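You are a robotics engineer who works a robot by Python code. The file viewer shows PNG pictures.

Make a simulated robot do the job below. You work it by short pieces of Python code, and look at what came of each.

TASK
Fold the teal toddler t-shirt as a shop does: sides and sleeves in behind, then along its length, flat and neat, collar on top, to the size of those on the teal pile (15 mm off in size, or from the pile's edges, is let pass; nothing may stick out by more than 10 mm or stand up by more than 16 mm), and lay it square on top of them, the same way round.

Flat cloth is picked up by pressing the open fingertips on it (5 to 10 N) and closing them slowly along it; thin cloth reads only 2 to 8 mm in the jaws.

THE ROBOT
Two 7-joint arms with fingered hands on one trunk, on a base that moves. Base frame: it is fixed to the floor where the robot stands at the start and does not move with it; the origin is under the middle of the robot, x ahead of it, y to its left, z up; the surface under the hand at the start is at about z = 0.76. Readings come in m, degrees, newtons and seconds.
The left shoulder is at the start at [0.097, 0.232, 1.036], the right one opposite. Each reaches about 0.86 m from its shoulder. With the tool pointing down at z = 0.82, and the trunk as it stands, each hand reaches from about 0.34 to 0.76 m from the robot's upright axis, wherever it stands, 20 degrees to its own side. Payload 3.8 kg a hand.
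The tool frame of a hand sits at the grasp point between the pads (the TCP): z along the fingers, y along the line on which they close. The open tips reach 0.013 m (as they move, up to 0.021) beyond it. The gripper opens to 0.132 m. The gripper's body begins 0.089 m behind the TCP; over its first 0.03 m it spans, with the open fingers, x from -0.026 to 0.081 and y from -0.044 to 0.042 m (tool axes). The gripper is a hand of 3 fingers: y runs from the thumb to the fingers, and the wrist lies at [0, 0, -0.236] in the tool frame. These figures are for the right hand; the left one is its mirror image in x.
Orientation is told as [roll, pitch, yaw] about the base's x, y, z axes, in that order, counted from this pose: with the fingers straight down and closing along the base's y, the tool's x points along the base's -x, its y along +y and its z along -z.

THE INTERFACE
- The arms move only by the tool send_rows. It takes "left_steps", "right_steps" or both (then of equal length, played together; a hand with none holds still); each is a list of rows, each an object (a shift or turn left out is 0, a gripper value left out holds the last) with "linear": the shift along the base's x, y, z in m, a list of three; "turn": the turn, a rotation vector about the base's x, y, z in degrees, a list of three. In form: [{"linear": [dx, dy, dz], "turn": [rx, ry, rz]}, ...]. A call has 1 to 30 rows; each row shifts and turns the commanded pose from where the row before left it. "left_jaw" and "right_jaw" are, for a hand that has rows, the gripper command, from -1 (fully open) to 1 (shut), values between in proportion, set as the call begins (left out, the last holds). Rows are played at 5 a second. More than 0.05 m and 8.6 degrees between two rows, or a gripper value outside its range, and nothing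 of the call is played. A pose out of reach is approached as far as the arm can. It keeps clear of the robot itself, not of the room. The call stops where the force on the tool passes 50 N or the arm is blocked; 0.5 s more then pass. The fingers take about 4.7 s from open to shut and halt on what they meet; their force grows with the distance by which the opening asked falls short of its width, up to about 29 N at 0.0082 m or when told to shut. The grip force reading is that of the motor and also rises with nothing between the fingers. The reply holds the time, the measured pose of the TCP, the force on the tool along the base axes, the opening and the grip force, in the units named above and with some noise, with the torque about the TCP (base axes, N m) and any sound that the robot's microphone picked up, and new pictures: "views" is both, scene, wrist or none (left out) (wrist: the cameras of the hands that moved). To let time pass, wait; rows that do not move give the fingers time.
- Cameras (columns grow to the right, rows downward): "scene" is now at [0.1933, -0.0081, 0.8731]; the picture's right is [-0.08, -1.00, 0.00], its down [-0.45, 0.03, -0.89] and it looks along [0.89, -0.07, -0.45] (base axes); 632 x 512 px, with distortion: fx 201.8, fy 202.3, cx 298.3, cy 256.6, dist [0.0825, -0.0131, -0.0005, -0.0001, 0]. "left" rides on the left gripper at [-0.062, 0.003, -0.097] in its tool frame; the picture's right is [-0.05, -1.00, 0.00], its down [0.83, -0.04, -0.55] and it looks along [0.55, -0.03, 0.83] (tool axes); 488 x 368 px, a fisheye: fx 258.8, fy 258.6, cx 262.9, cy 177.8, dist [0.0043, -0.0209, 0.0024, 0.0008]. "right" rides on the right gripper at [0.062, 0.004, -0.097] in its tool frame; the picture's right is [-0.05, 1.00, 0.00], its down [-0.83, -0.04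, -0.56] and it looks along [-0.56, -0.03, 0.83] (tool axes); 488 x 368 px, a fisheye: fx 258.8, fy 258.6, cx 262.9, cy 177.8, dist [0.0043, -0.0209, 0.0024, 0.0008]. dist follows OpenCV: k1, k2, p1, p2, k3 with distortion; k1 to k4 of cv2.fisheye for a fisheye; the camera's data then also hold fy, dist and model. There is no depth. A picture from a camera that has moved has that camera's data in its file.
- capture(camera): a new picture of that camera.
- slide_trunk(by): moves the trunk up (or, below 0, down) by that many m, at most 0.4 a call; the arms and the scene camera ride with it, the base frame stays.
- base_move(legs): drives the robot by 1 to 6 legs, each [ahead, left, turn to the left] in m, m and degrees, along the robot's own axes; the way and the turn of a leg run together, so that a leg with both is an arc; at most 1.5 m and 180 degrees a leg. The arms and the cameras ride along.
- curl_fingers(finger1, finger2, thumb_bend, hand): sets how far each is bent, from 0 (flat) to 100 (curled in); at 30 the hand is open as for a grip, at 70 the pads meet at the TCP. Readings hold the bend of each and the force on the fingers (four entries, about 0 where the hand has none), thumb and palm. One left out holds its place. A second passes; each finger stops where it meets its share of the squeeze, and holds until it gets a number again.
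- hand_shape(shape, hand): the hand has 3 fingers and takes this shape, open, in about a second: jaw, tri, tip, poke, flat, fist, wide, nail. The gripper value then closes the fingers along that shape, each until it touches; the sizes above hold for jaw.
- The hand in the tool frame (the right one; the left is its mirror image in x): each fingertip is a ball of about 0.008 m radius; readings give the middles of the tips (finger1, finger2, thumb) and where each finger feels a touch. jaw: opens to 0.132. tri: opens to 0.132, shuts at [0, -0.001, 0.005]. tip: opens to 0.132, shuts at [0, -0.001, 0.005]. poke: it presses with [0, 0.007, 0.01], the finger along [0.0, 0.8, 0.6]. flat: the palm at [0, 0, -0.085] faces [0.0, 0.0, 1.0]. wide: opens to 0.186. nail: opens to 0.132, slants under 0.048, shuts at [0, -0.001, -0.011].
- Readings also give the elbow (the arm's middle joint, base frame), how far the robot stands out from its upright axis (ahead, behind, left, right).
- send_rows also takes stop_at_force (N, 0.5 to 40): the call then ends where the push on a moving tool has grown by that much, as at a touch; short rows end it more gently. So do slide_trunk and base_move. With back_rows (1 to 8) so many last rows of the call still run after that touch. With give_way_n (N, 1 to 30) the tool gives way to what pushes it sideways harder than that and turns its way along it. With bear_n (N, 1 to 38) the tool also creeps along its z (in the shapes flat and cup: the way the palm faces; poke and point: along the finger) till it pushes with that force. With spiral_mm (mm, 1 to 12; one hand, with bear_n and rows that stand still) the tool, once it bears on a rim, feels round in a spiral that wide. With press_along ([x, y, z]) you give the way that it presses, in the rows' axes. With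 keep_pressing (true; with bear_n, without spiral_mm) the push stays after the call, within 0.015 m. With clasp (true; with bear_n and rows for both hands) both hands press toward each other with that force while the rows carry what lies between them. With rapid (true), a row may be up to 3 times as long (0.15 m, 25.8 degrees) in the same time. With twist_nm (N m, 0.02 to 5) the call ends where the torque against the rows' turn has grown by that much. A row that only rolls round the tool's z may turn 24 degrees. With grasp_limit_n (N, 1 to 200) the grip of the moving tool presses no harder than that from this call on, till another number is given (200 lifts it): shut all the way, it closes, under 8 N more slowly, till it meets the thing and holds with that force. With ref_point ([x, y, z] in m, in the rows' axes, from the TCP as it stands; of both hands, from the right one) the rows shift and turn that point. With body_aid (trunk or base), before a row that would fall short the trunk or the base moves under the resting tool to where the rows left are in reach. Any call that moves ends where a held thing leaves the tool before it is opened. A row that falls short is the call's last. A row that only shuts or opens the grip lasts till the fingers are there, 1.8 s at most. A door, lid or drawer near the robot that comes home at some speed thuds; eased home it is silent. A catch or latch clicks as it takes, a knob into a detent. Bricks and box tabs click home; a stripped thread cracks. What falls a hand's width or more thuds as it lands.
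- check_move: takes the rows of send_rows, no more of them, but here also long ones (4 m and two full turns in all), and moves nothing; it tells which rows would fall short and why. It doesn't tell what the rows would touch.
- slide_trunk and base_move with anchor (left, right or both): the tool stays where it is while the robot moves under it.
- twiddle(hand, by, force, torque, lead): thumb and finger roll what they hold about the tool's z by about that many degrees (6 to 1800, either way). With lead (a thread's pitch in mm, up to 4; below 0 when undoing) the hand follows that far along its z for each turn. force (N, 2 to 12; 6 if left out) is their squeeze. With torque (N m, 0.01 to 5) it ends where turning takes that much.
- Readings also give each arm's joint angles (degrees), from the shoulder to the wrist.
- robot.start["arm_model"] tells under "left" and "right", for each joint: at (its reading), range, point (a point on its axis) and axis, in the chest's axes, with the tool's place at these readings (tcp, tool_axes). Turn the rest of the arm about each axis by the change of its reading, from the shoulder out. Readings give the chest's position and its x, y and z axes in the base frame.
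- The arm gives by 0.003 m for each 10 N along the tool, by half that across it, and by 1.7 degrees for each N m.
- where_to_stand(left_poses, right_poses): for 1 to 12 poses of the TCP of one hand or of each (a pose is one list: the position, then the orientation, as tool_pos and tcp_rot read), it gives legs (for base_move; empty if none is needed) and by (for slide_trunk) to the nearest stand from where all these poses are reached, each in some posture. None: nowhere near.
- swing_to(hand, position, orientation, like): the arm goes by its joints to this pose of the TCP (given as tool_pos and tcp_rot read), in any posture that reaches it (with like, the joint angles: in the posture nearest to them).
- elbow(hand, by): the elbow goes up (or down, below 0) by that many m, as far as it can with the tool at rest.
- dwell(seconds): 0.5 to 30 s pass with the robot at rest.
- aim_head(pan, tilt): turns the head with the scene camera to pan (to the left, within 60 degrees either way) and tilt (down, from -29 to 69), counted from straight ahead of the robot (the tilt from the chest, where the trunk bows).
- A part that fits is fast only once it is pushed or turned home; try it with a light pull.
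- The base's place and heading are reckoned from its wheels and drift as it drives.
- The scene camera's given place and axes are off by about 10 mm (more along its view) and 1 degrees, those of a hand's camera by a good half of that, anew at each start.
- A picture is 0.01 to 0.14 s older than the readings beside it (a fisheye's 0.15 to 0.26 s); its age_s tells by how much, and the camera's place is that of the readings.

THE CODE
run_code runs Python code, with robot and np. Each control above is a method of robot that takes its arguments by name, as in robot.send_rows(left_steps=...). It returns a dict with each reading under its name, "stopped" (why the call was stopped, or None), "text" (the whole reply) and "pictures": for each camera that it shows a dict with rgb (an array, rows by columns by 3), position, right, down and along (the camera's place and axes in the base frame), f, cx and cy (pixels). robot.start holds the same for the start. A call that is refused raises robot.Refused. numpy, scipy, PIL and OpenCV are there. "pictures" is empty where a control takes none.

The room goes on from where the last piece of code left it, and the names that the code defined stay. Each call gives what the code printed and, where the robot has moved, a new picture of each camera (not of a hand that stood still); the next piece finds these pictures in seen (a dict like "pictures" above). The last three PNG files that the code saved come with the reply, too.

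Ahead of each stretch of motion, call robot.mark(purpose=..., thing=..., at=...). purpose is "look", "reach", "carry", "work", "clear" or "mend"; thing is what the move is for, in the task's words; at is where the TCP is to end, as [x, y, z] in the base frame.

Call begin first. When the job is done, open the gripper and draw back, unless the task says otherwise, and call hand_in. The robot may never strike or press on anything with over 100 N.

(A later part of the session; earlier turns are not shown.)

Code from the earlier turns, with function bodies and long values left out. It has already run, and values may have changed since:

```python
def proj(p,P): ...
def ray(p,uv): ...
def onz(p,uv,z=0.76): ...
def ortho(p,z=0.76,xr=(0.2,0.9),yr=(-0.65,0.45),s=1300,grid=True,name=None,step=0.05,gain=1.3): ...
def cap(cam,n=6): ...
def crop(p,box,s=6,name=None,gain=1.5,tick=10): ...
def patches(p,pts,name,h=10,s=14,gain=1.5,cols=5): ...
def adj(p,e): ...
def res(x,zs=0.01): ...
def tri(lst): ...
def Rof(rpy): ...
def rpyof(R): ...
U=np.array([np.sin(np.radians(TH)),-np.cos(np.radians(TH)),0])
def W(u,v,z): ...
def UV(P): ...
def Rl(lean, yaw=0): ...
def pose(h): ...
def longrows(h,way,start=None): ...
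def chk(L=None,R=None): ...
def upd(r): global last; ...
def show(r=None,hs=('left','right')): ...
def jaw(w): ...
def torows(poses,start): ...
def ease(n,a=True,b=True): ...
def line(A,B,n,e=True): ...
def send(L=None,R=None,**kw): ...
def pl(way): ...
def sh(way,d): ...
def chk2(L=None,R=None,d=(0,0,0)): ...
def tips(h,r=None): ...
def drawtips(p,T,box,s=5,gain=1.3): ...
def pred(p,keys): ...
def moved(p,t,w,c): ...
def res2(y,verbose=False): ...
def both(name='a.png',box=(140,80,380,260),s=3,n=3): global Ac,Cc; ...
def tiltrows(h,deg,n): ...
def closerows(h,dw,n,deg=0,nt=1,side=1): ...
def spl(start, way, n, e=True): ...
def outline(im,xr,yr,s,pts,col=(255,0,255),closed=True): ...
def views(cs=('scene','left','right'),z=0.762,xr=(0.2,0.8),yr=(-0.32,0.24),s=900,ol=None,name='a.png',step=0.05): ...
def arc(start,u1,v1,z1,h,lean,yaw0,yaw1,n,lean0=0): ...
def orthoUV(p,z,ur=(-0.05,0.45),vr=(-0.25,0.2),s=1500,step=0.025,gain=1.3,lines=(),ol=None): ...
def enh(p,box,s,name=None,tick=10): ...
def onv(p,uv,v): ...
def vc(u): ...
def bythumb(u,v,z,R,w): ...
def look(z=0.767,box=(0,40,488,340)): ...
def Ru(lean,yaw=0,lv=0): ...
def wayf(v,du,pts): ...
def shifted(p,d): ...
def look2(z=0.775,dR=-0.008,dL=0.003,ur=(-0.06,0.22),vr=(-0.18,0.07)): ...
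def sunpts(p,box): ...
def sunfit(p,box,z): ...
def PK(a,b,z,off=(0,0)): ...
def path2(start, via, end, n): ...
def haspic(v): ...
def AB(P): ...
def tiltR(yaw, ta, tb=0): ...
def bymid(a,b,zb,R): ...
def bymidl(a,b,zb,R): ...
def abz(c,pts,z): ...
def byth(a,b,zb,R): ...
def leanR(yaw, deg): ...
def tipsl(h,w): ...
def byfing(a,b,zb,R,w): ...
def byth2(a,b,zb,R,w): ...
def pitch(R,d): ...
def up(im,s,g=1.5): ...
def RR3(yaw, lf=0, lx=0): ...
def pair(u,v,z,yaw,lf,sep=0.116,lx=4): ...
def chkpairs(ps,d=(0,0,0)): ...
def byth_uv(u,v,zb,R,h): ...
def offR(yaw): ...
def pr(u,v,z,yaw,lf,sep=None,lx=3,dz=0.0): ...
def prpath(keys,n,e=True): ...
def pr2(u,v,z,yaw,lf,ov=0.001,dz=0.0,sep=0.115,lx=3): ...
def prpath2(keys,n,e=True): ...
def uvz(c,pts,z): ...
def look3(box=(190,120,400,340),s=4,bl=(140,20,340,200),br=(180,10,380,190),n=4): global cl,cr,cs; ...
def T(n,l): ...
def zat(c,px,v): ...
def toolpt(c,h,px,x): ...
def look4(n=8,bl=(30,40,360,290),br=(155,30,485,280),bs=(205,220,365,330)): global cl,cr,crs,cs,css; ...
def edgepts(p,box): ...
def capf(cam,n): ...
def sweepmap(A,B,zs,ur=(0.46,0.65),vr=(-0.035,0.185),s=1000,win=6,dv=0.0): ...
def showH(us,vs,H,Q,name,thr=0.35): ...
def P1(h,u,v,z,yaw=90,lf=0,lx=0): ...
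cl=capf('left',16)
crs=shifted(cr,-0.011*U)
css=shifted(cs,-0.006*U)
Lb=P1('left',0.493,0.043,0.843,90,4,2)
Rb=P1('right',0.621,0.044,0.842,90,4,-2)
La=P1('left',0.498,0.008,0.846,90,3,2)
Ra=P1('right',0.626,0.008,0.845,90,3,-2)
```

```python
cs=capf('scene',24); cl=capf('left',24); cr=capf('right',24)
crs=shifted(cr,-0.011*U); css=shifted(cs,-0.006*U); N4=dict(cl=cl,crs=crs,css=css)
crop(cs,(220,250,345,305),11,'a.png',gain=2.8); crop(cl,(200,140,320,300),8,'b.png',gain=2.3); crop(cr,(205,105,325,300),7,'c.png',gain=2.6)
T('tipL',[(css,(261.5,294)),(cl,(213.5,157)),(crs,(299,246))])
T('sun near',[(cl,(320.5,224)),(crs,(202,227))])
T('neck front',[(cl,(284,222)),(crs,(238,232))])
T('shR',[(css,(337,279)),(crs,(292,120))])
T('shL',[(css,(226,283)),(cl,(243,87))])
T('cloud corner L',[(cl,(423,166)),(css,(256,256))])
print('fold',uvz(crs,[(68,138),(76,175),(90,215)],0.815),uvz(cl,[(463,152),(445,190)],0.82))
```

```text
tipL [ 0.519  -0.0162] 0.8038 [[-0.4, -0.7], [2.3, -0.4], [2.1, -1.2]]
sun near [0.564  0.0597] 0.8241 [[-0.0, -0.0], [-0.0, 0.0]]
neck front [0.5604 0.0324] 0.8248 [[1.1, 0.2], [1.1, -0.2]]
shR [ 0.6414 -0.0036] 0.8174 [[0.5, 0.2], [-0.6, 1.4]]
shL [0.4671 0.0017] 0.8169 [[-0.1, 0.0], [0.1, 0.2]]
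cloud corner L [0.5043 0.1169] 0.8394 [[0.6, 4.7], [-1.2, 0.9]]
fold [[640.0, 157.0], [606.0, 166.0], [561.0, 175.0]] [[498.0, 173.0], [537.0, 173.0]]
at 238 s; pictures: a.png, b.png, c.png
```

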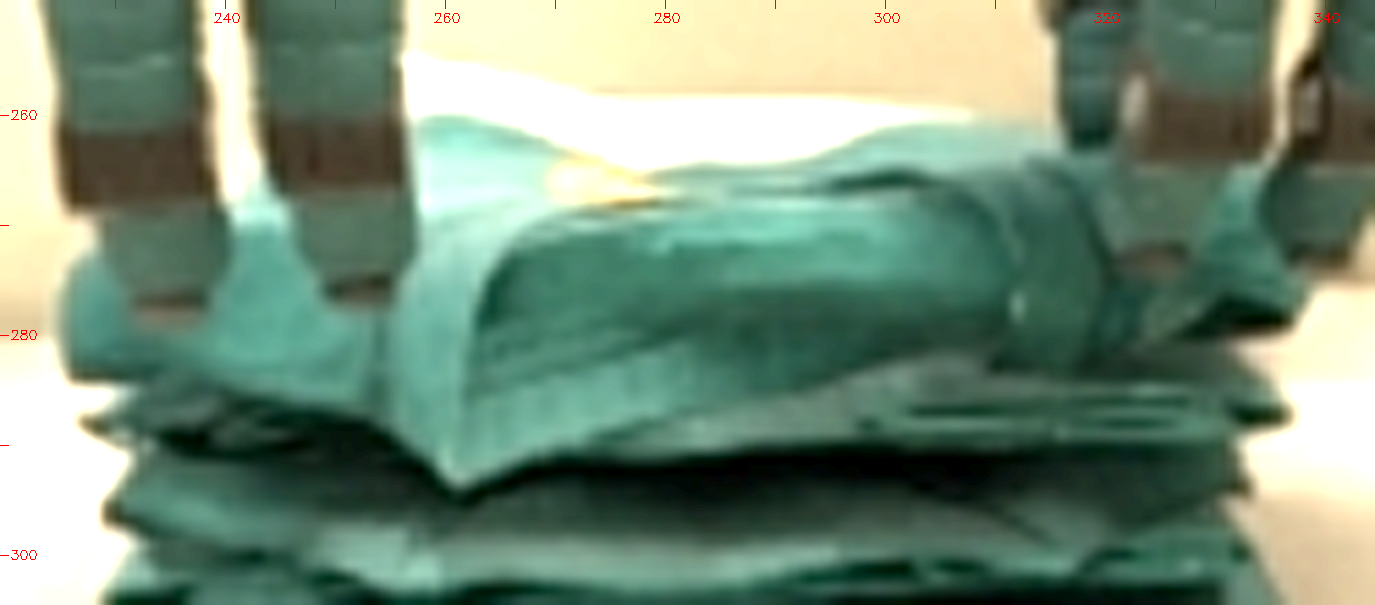

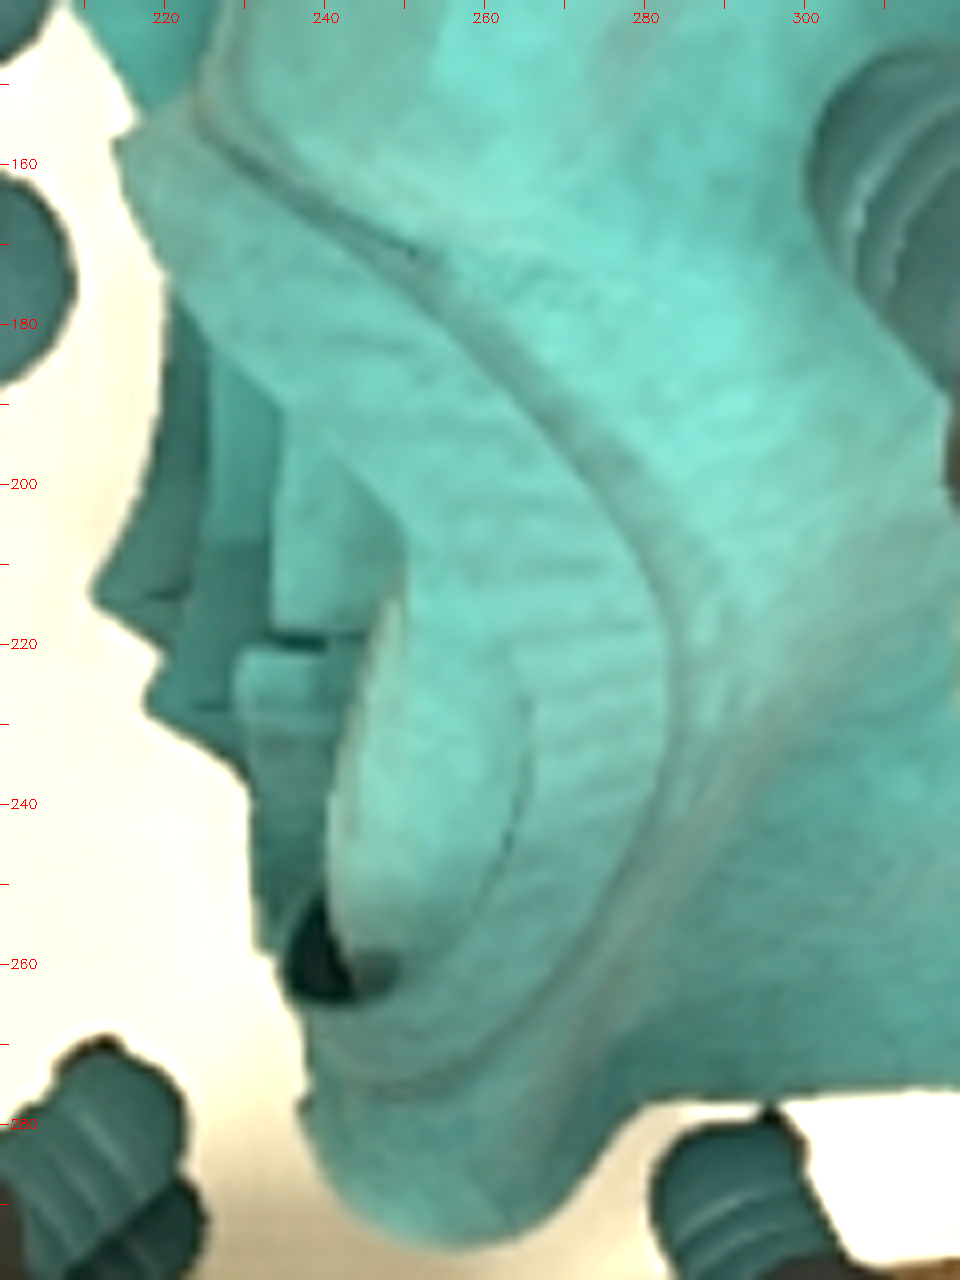

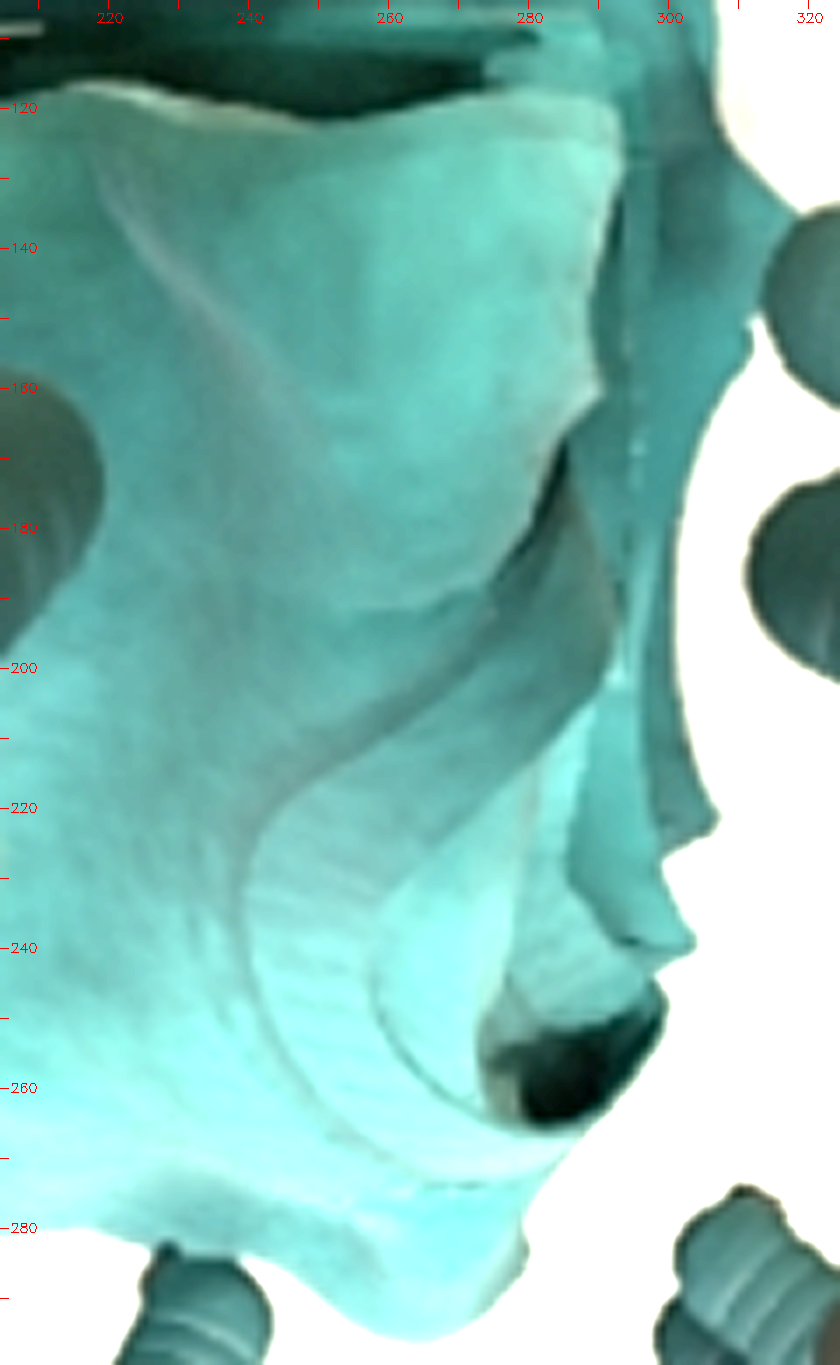

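```python
robot.mark(purpose='mend',thing='teal t-shirt',at=[float(a) for a in W(0.557,0.158,0.836)])
K0=(0.562,0.008,0.8455,90,3,0.001,0.0,0.128,2)
ks=[K0,(0.560,0.030,0.865,90,16,0.001,0,0.122,3),(0.557,0.088,0.868,90,24,0.001,0,0.116,3),(0.557,0.120,0.857,90,24,0.001,0,0.115,3),(0.557,0.142,0.842,90,24,0.001,0,0.115,3)]
L,R=prpath2(ks,12)
r=send(L,R); KC=ks[-1]; show()
look4(bl=(0,40,340,300),br=(150,30,488,290))
```

```text
t 240.8 stopped None
left [0.6766, -0.3265, 0.8417] uv [0.5002 0.1422] [-23.8, 2.9, 94.9] F [-0.5, 0.9, 0.0] w 0.046 g 0.1 
   ff [0.0, 0.0, 0.1, 0.0, 0.1, 0.1] tips [[-0.0118, 0.0309, 0.0059], [0.0123, 0.0307, 0.0048], [-0.0006, -0.0325, 0.004]] 
   q [127.8, 48.8, -89.9, 87.4, -99.5, 71.2, 75.7] elb [0.4287, -0.069, 1.0971]
right [0.6879, -0.4515, 0.8418] uv [0.6257 0.143 ] [-24.2, -2.9, 94.8] F [0.2, -0.2, -0.4] w 0.047 g 0.1 
   ff [0.0, 0.1, 0.1, 0.0, 0.0, 0.1] tips [[0.0122, 0.0311, 0.0052], [-0.012, 0.031, 0.0056], [0.0008, -0.0331, 0.0034]] 
   q [113.7, 48.3, -68.6, 85.8, 71.1, -79.4, -120.6] elb [0.4291, -0.72, 1.0329]
at 241 s; pictures: scene, right, left, a.png, b.png, c.png
```

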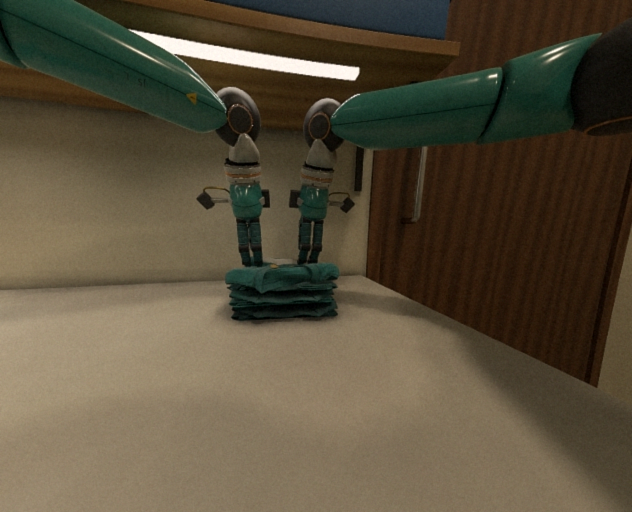

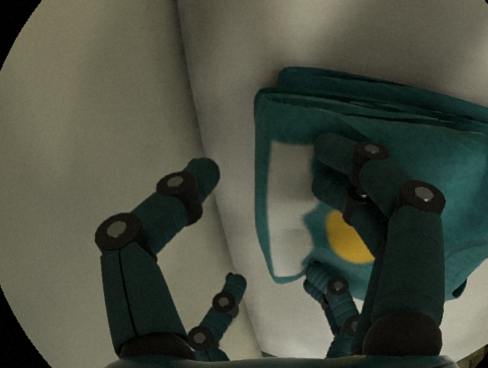

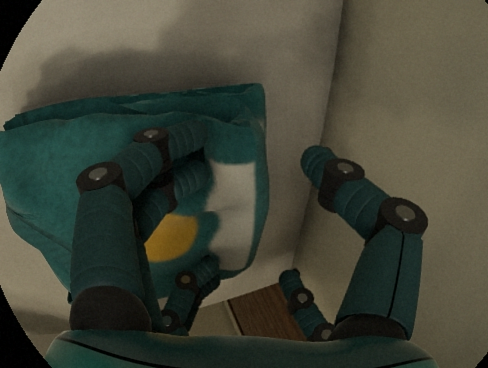

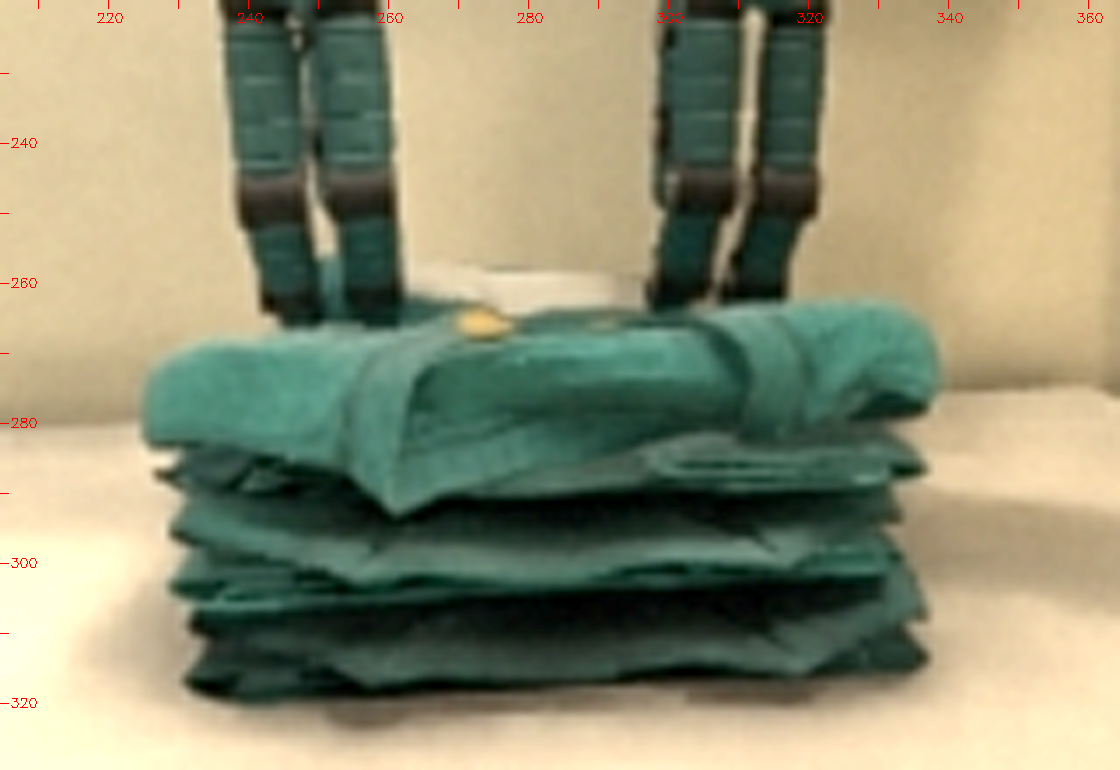

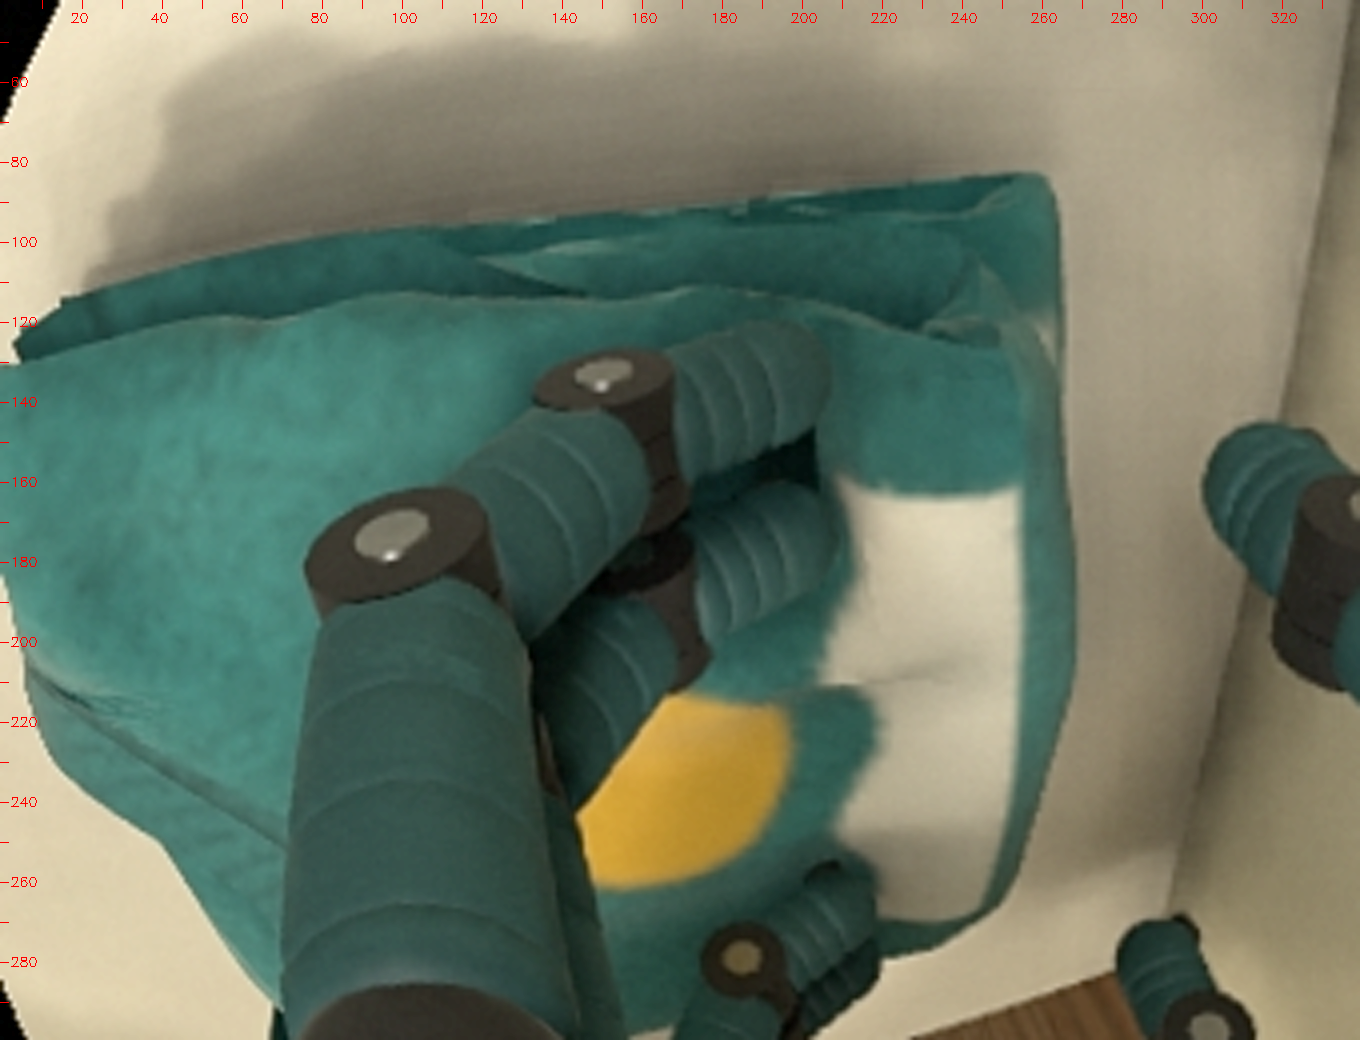

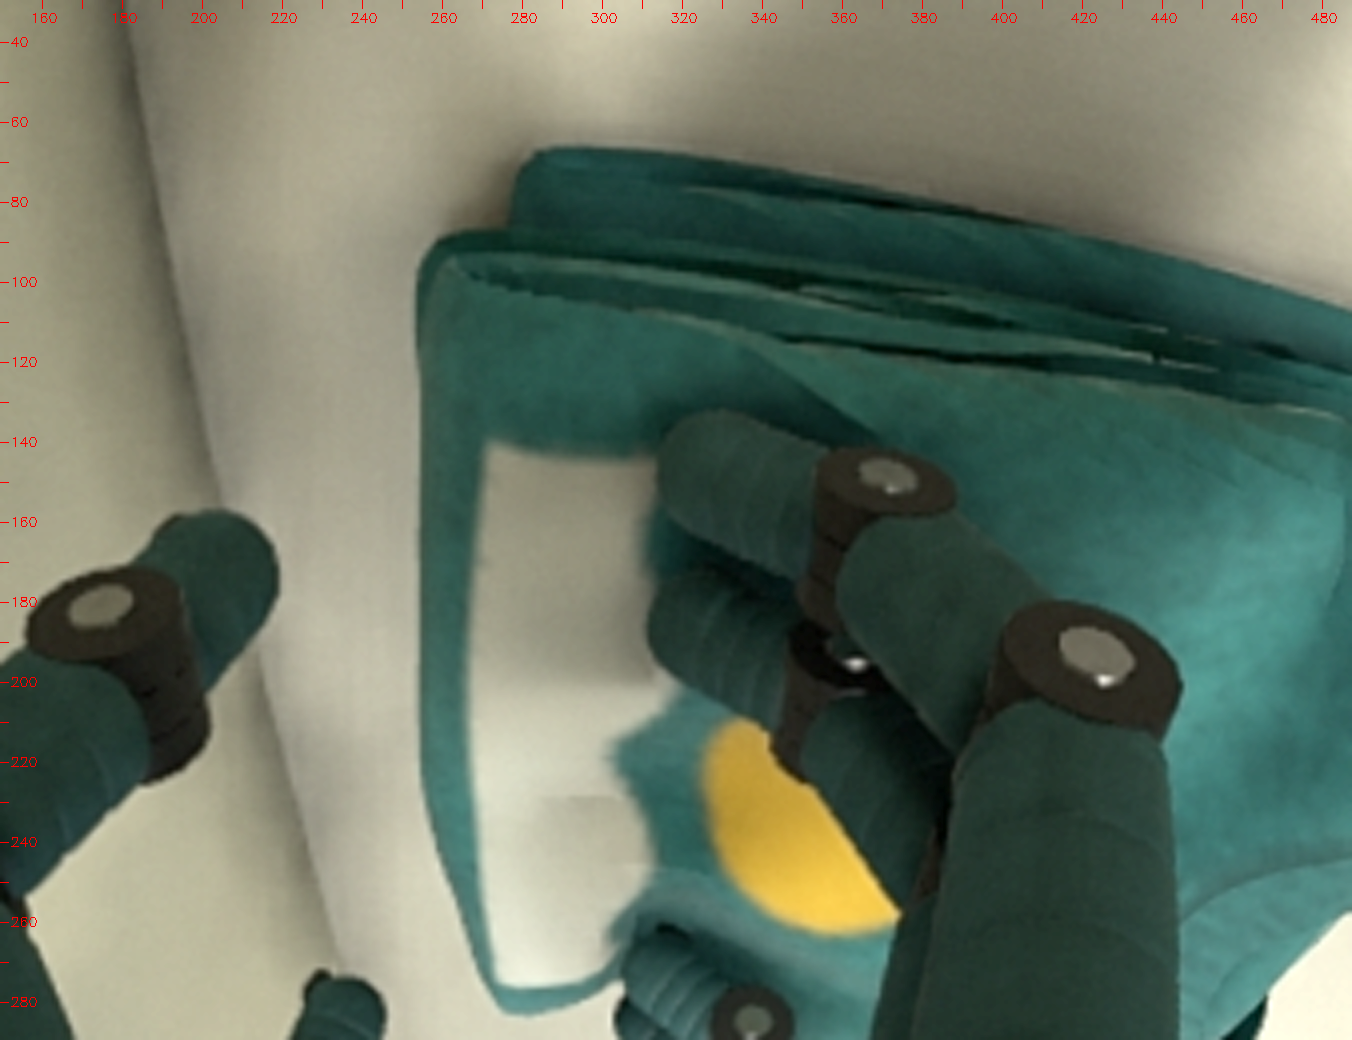

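```python
T('sun far',[(cl,(198,224)),(crs,(324.5,223))])
K1=(0.556,0.165,0.8355,90,24,0.001,0,0.115,3)
L,R=prpath2([KC,K1],5)
r=send(L,R); KC=K1; show()
look4(bl=(0,40,340,300),br=(150,30,488,290))
```

```text
sun far [0.5618 0.1159] 0.8149 [[0.3, -0.0], [0.3, 0.0]]
t 242.1 stopped None
left [0.6995, -0.3221, 0.8359] uv [0.4977 0.1654] [-24.1, 3.0, 94.9] F [-0.8, 0.6, 0.4] w 0.046 g 0.0 
   ff [0.1, 0.0, 0.0, 0.0, 0.1, 0.0] tips [[-0.0118, 0.0309, 0.0059], [0.0123, 0.0307, 0.0048], [-0.0006, -0.0325, 0.004]] 
   q [126.6, 47.1, -89.7, 81.7, -99.5, 69.9, 71.7] elb [0.4331, -0.0761, 1.089]
right [0.7109, -0.4477, 0.8355] uv [0.6238 0.1663] [-24.1, -2.9, 94.8] F [0.1, 0.0, 0.2] w 0.047 g 0.0 
   ff [0.0, 0.1, 0.0, 0.0, 0.1, 0.0] tips [[0.0122, 0.0311, 0.0052], [-0.012, 0.031, 0.0056], [0.0008, -0.0331, 0.0034]] 
   q [113.9, 45.2, -68.7, 78.5, 71.0, -77.9, -124.7] elb [0.4341, -0.7029, 1.0291]
at 242 s; pictures: scene, right, left, a.png, b.png, c.png
```

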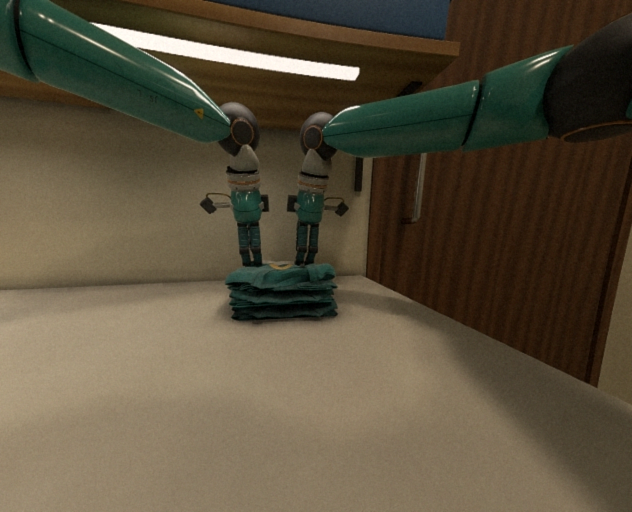

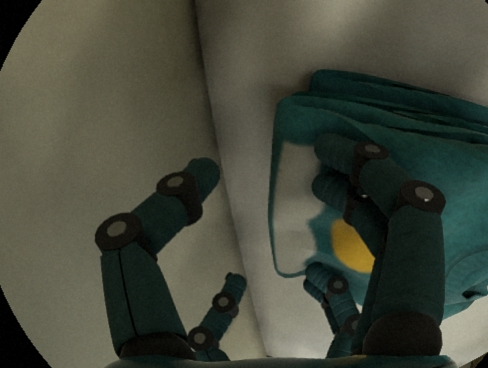

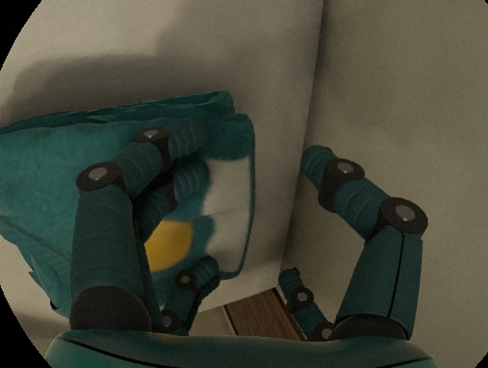

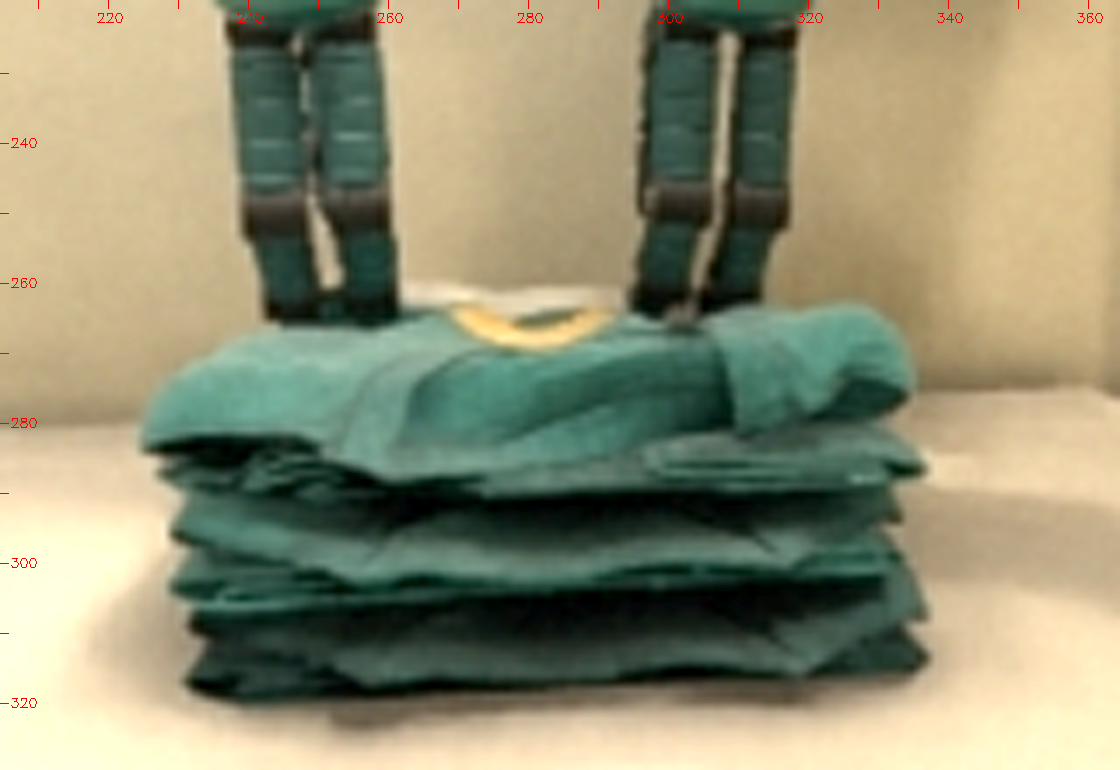

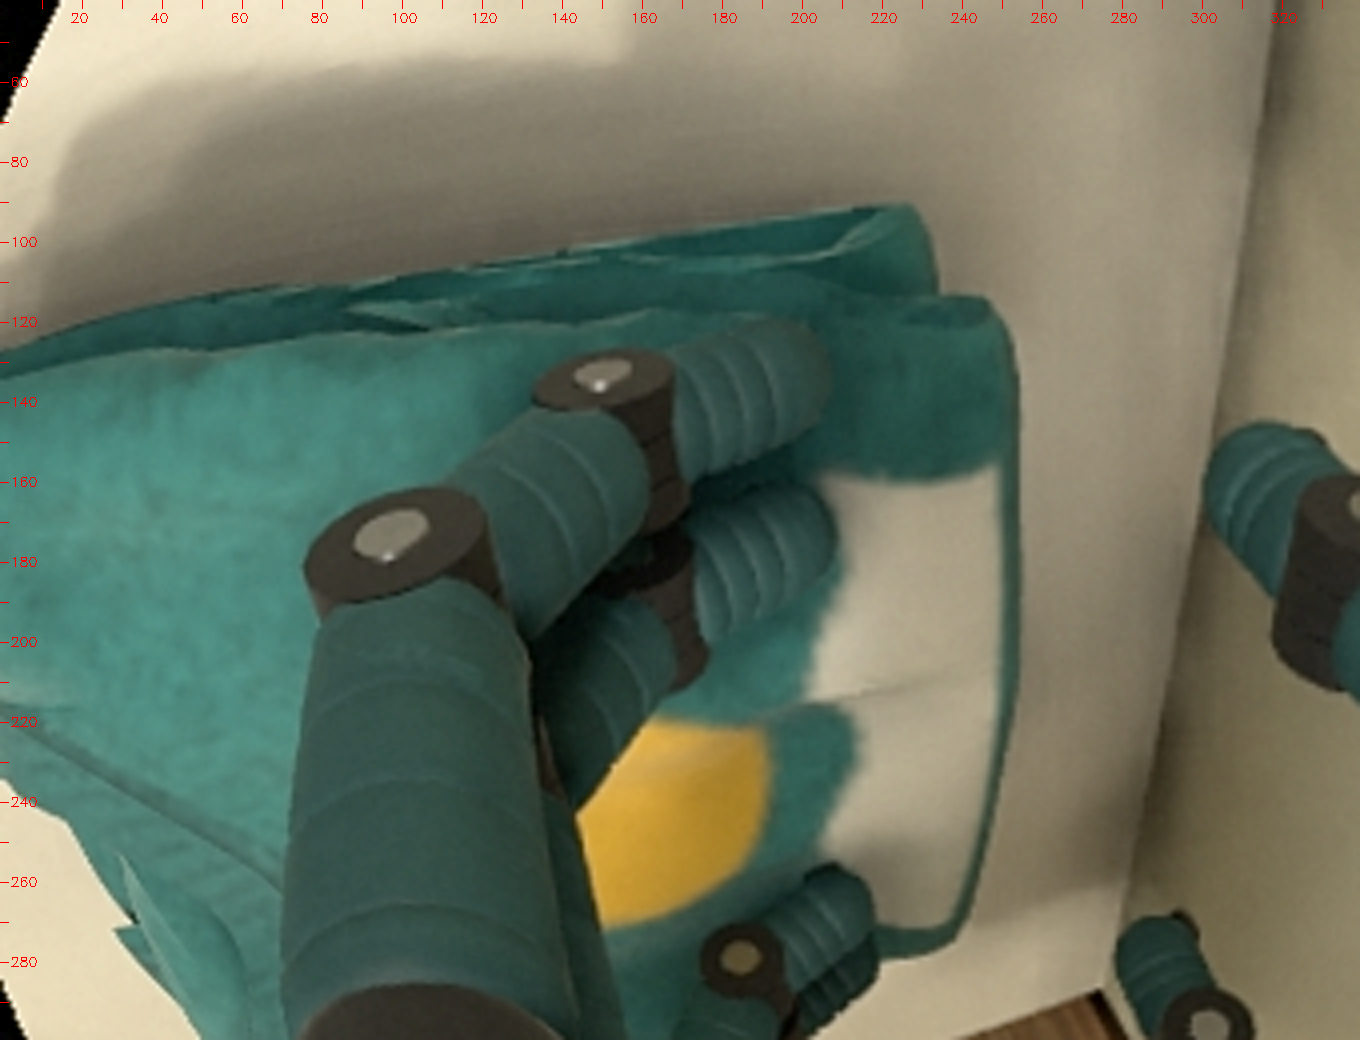

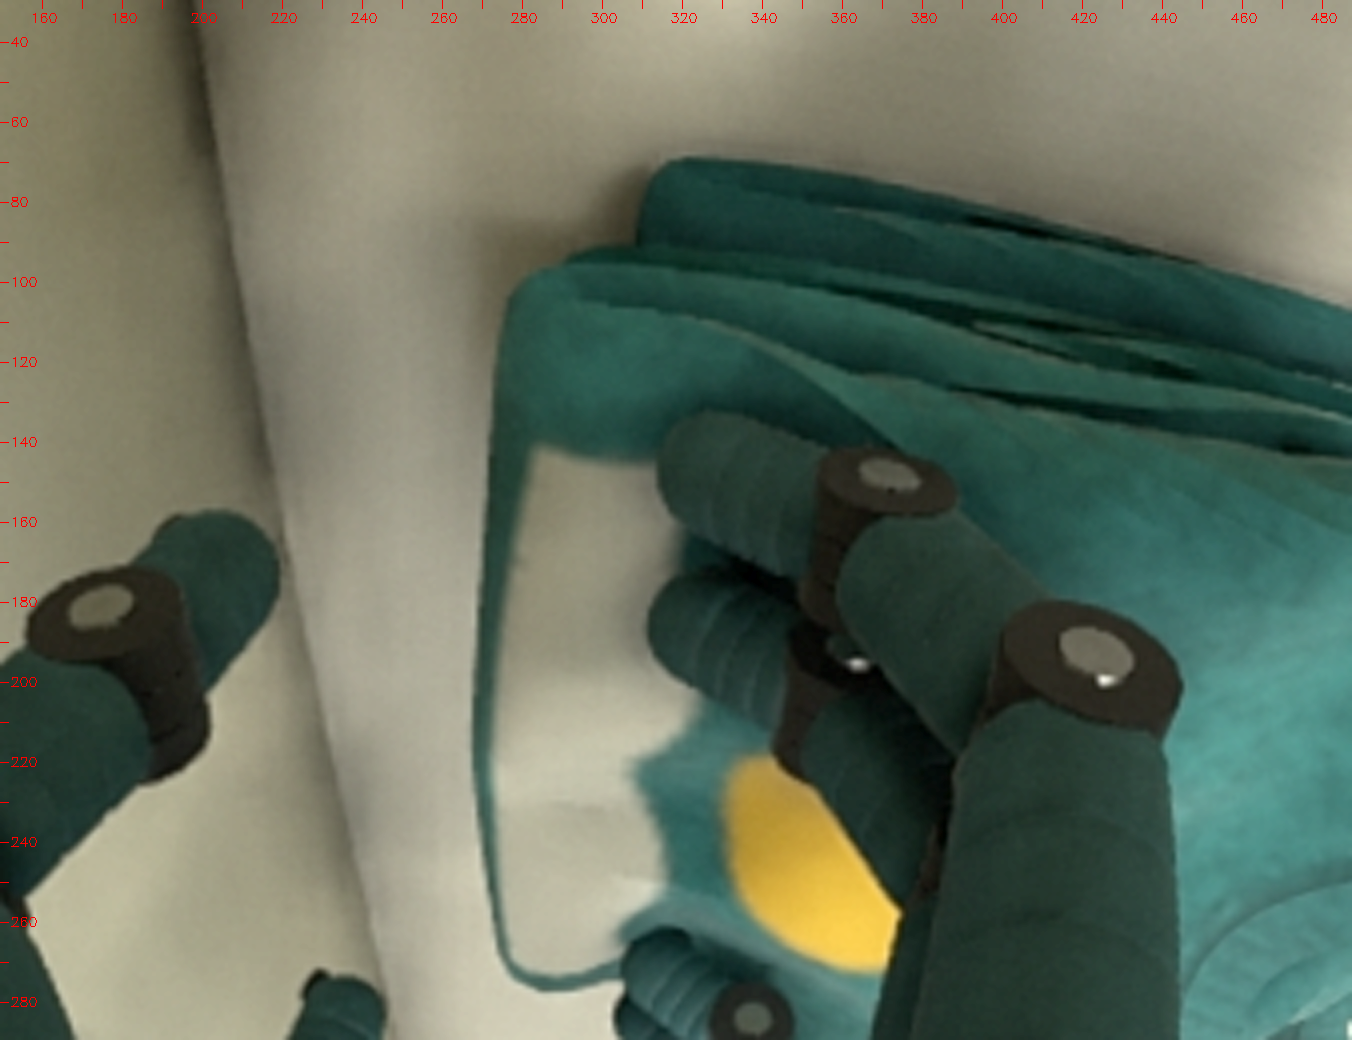

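```python
T('sun far',[(cl,(193,229)),(crs,(329.5,232))])
print('fold L',uvz(cl,[(250,118),(254,160),(254,205),(240,270)],0.808),'fold R',uvz(crs,[(277,106),(271,160),(267,220),(277,270)],0.808))
print('pile',uvz(cl,[(233,105)],0.787),uvz(cl,[(229,92)],0.77))
cs=capf('scene',24); css=shifted(cs,-0.006*U); crop(cs,(220,250,345,305),11,'a.png',gain=2.6)
crop(cl,(0,200,120,330),7,'b.png',gain=2.3); crop(cr,(400,200,488,340),7,'c.png',gain=2.3);
```

```text
sun far [0.5578 0.134 ] 0.814 [[-0.0, 0.0], [-0.0, -0.0]]
fold L [[486.0, 175.0], [516.0, 179.0], [555.0, 181.0], [636.0, 171.0]] fold R [[638.0, 171.0], [602.0, 176.0], [547.0, 182.0], [481.0, 176.0]]
pile [[486.0, 172.0]] [[483.0, 174.0]]
at 242 s; pictures: a.png, b.png, c.png
```

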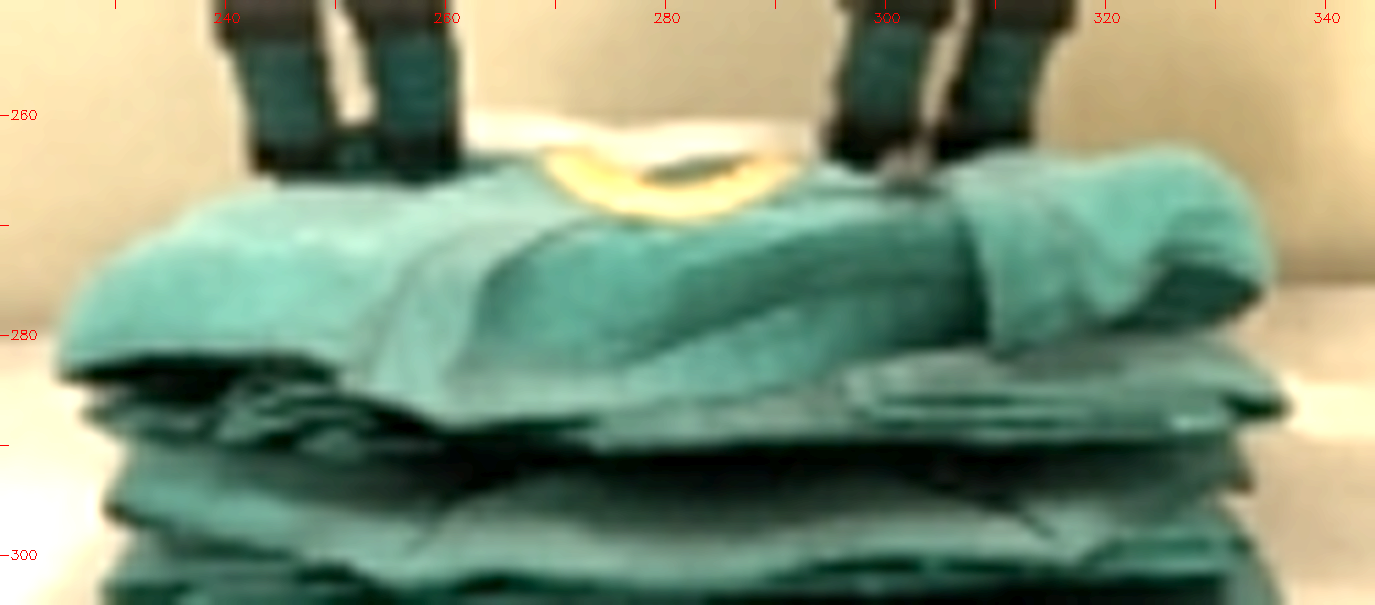

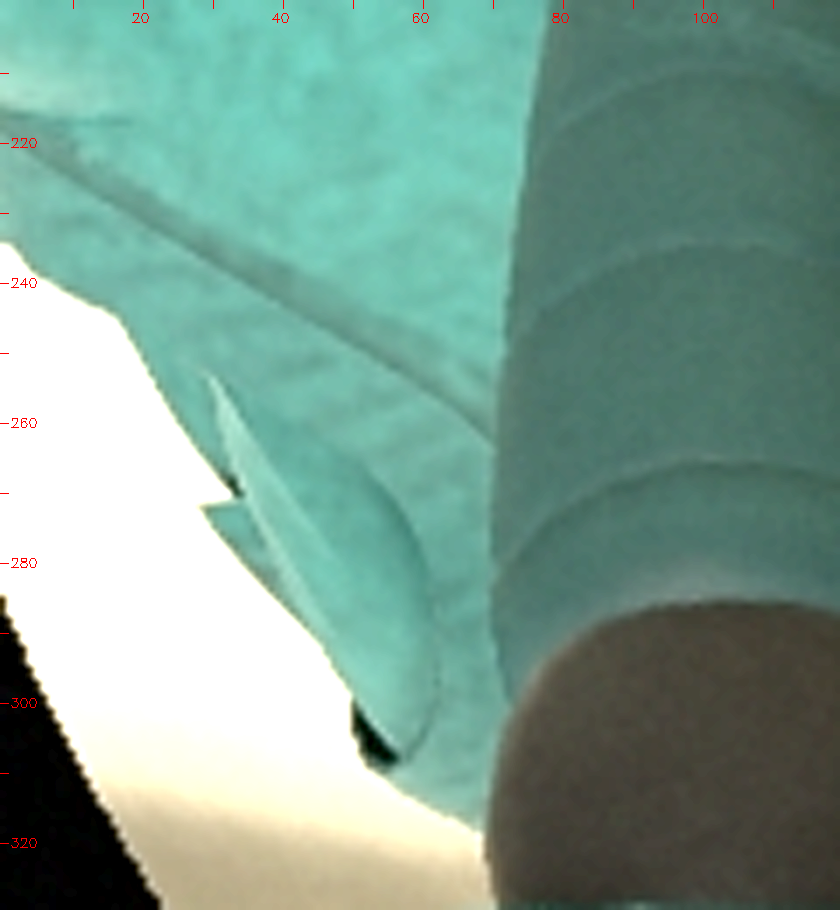

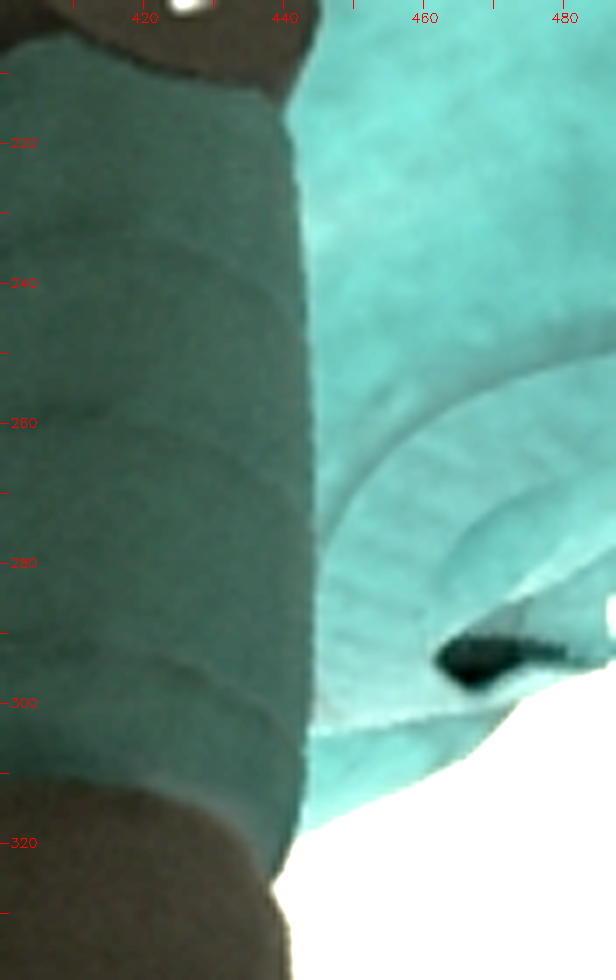

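```python
La=P1('left',0.4965,0.171,0.8355,90,24,3); Ra=P1('right',0.613,0.183,0.8355,90,24,-3)
r=send(line(pose('left'),La,4),line(pose('right'),Ra,4)); show()
look4(bl=(0,40,300,330),br=(188,40,488,330),n=12)
crop(cs,(220,250,345,305),11,'a.png',gain=2.4);
```

```text
t 243.5 stopped None
left [0.7046, -0.3217, 0.8356] uv [0.4977 0.1706] [-24.2, 3.0, 94.9] F [-0.6, 0.9, 0.1] w 0.046 g 0.1 
   ff [0.1, 0.1, 0.0, 0.1, 0.0, 0.1] tips [[-0.0118, 0.0309, 0.0059], [0.0123, 0.0307, 0.0048], [-0.0006, -0.0325, 0.004]] 
   q [126.4, 46.7, -89.5, 80.3, -99.3, 69.7, 70.7] elb [0.433, -0.0778, 1.0869]
right [0.7279, -0.4465, 0.8358] uv [0.624  0.1833] [-24.1, -3.3, 94.8] F [0.0, -0.3, 0.2] w 0.0465 g 0.1 
   ff [0.0, 0.0, 0.0, 0.0, 0.0, 0.1] tips [[0.0119, 0.0307, 0.0071], [-0.012, 0.031, 0.0056], [0.0008, -0.0331, 0.0034]] 
   q [114.3, 43.1, -68.4, 72.8, 71.5, -76.8, -128.2] elb [0.4371, -0.6919, 1.028]
at 243 s; pictures: scene, right, left, b.png, c.png, a.png
```

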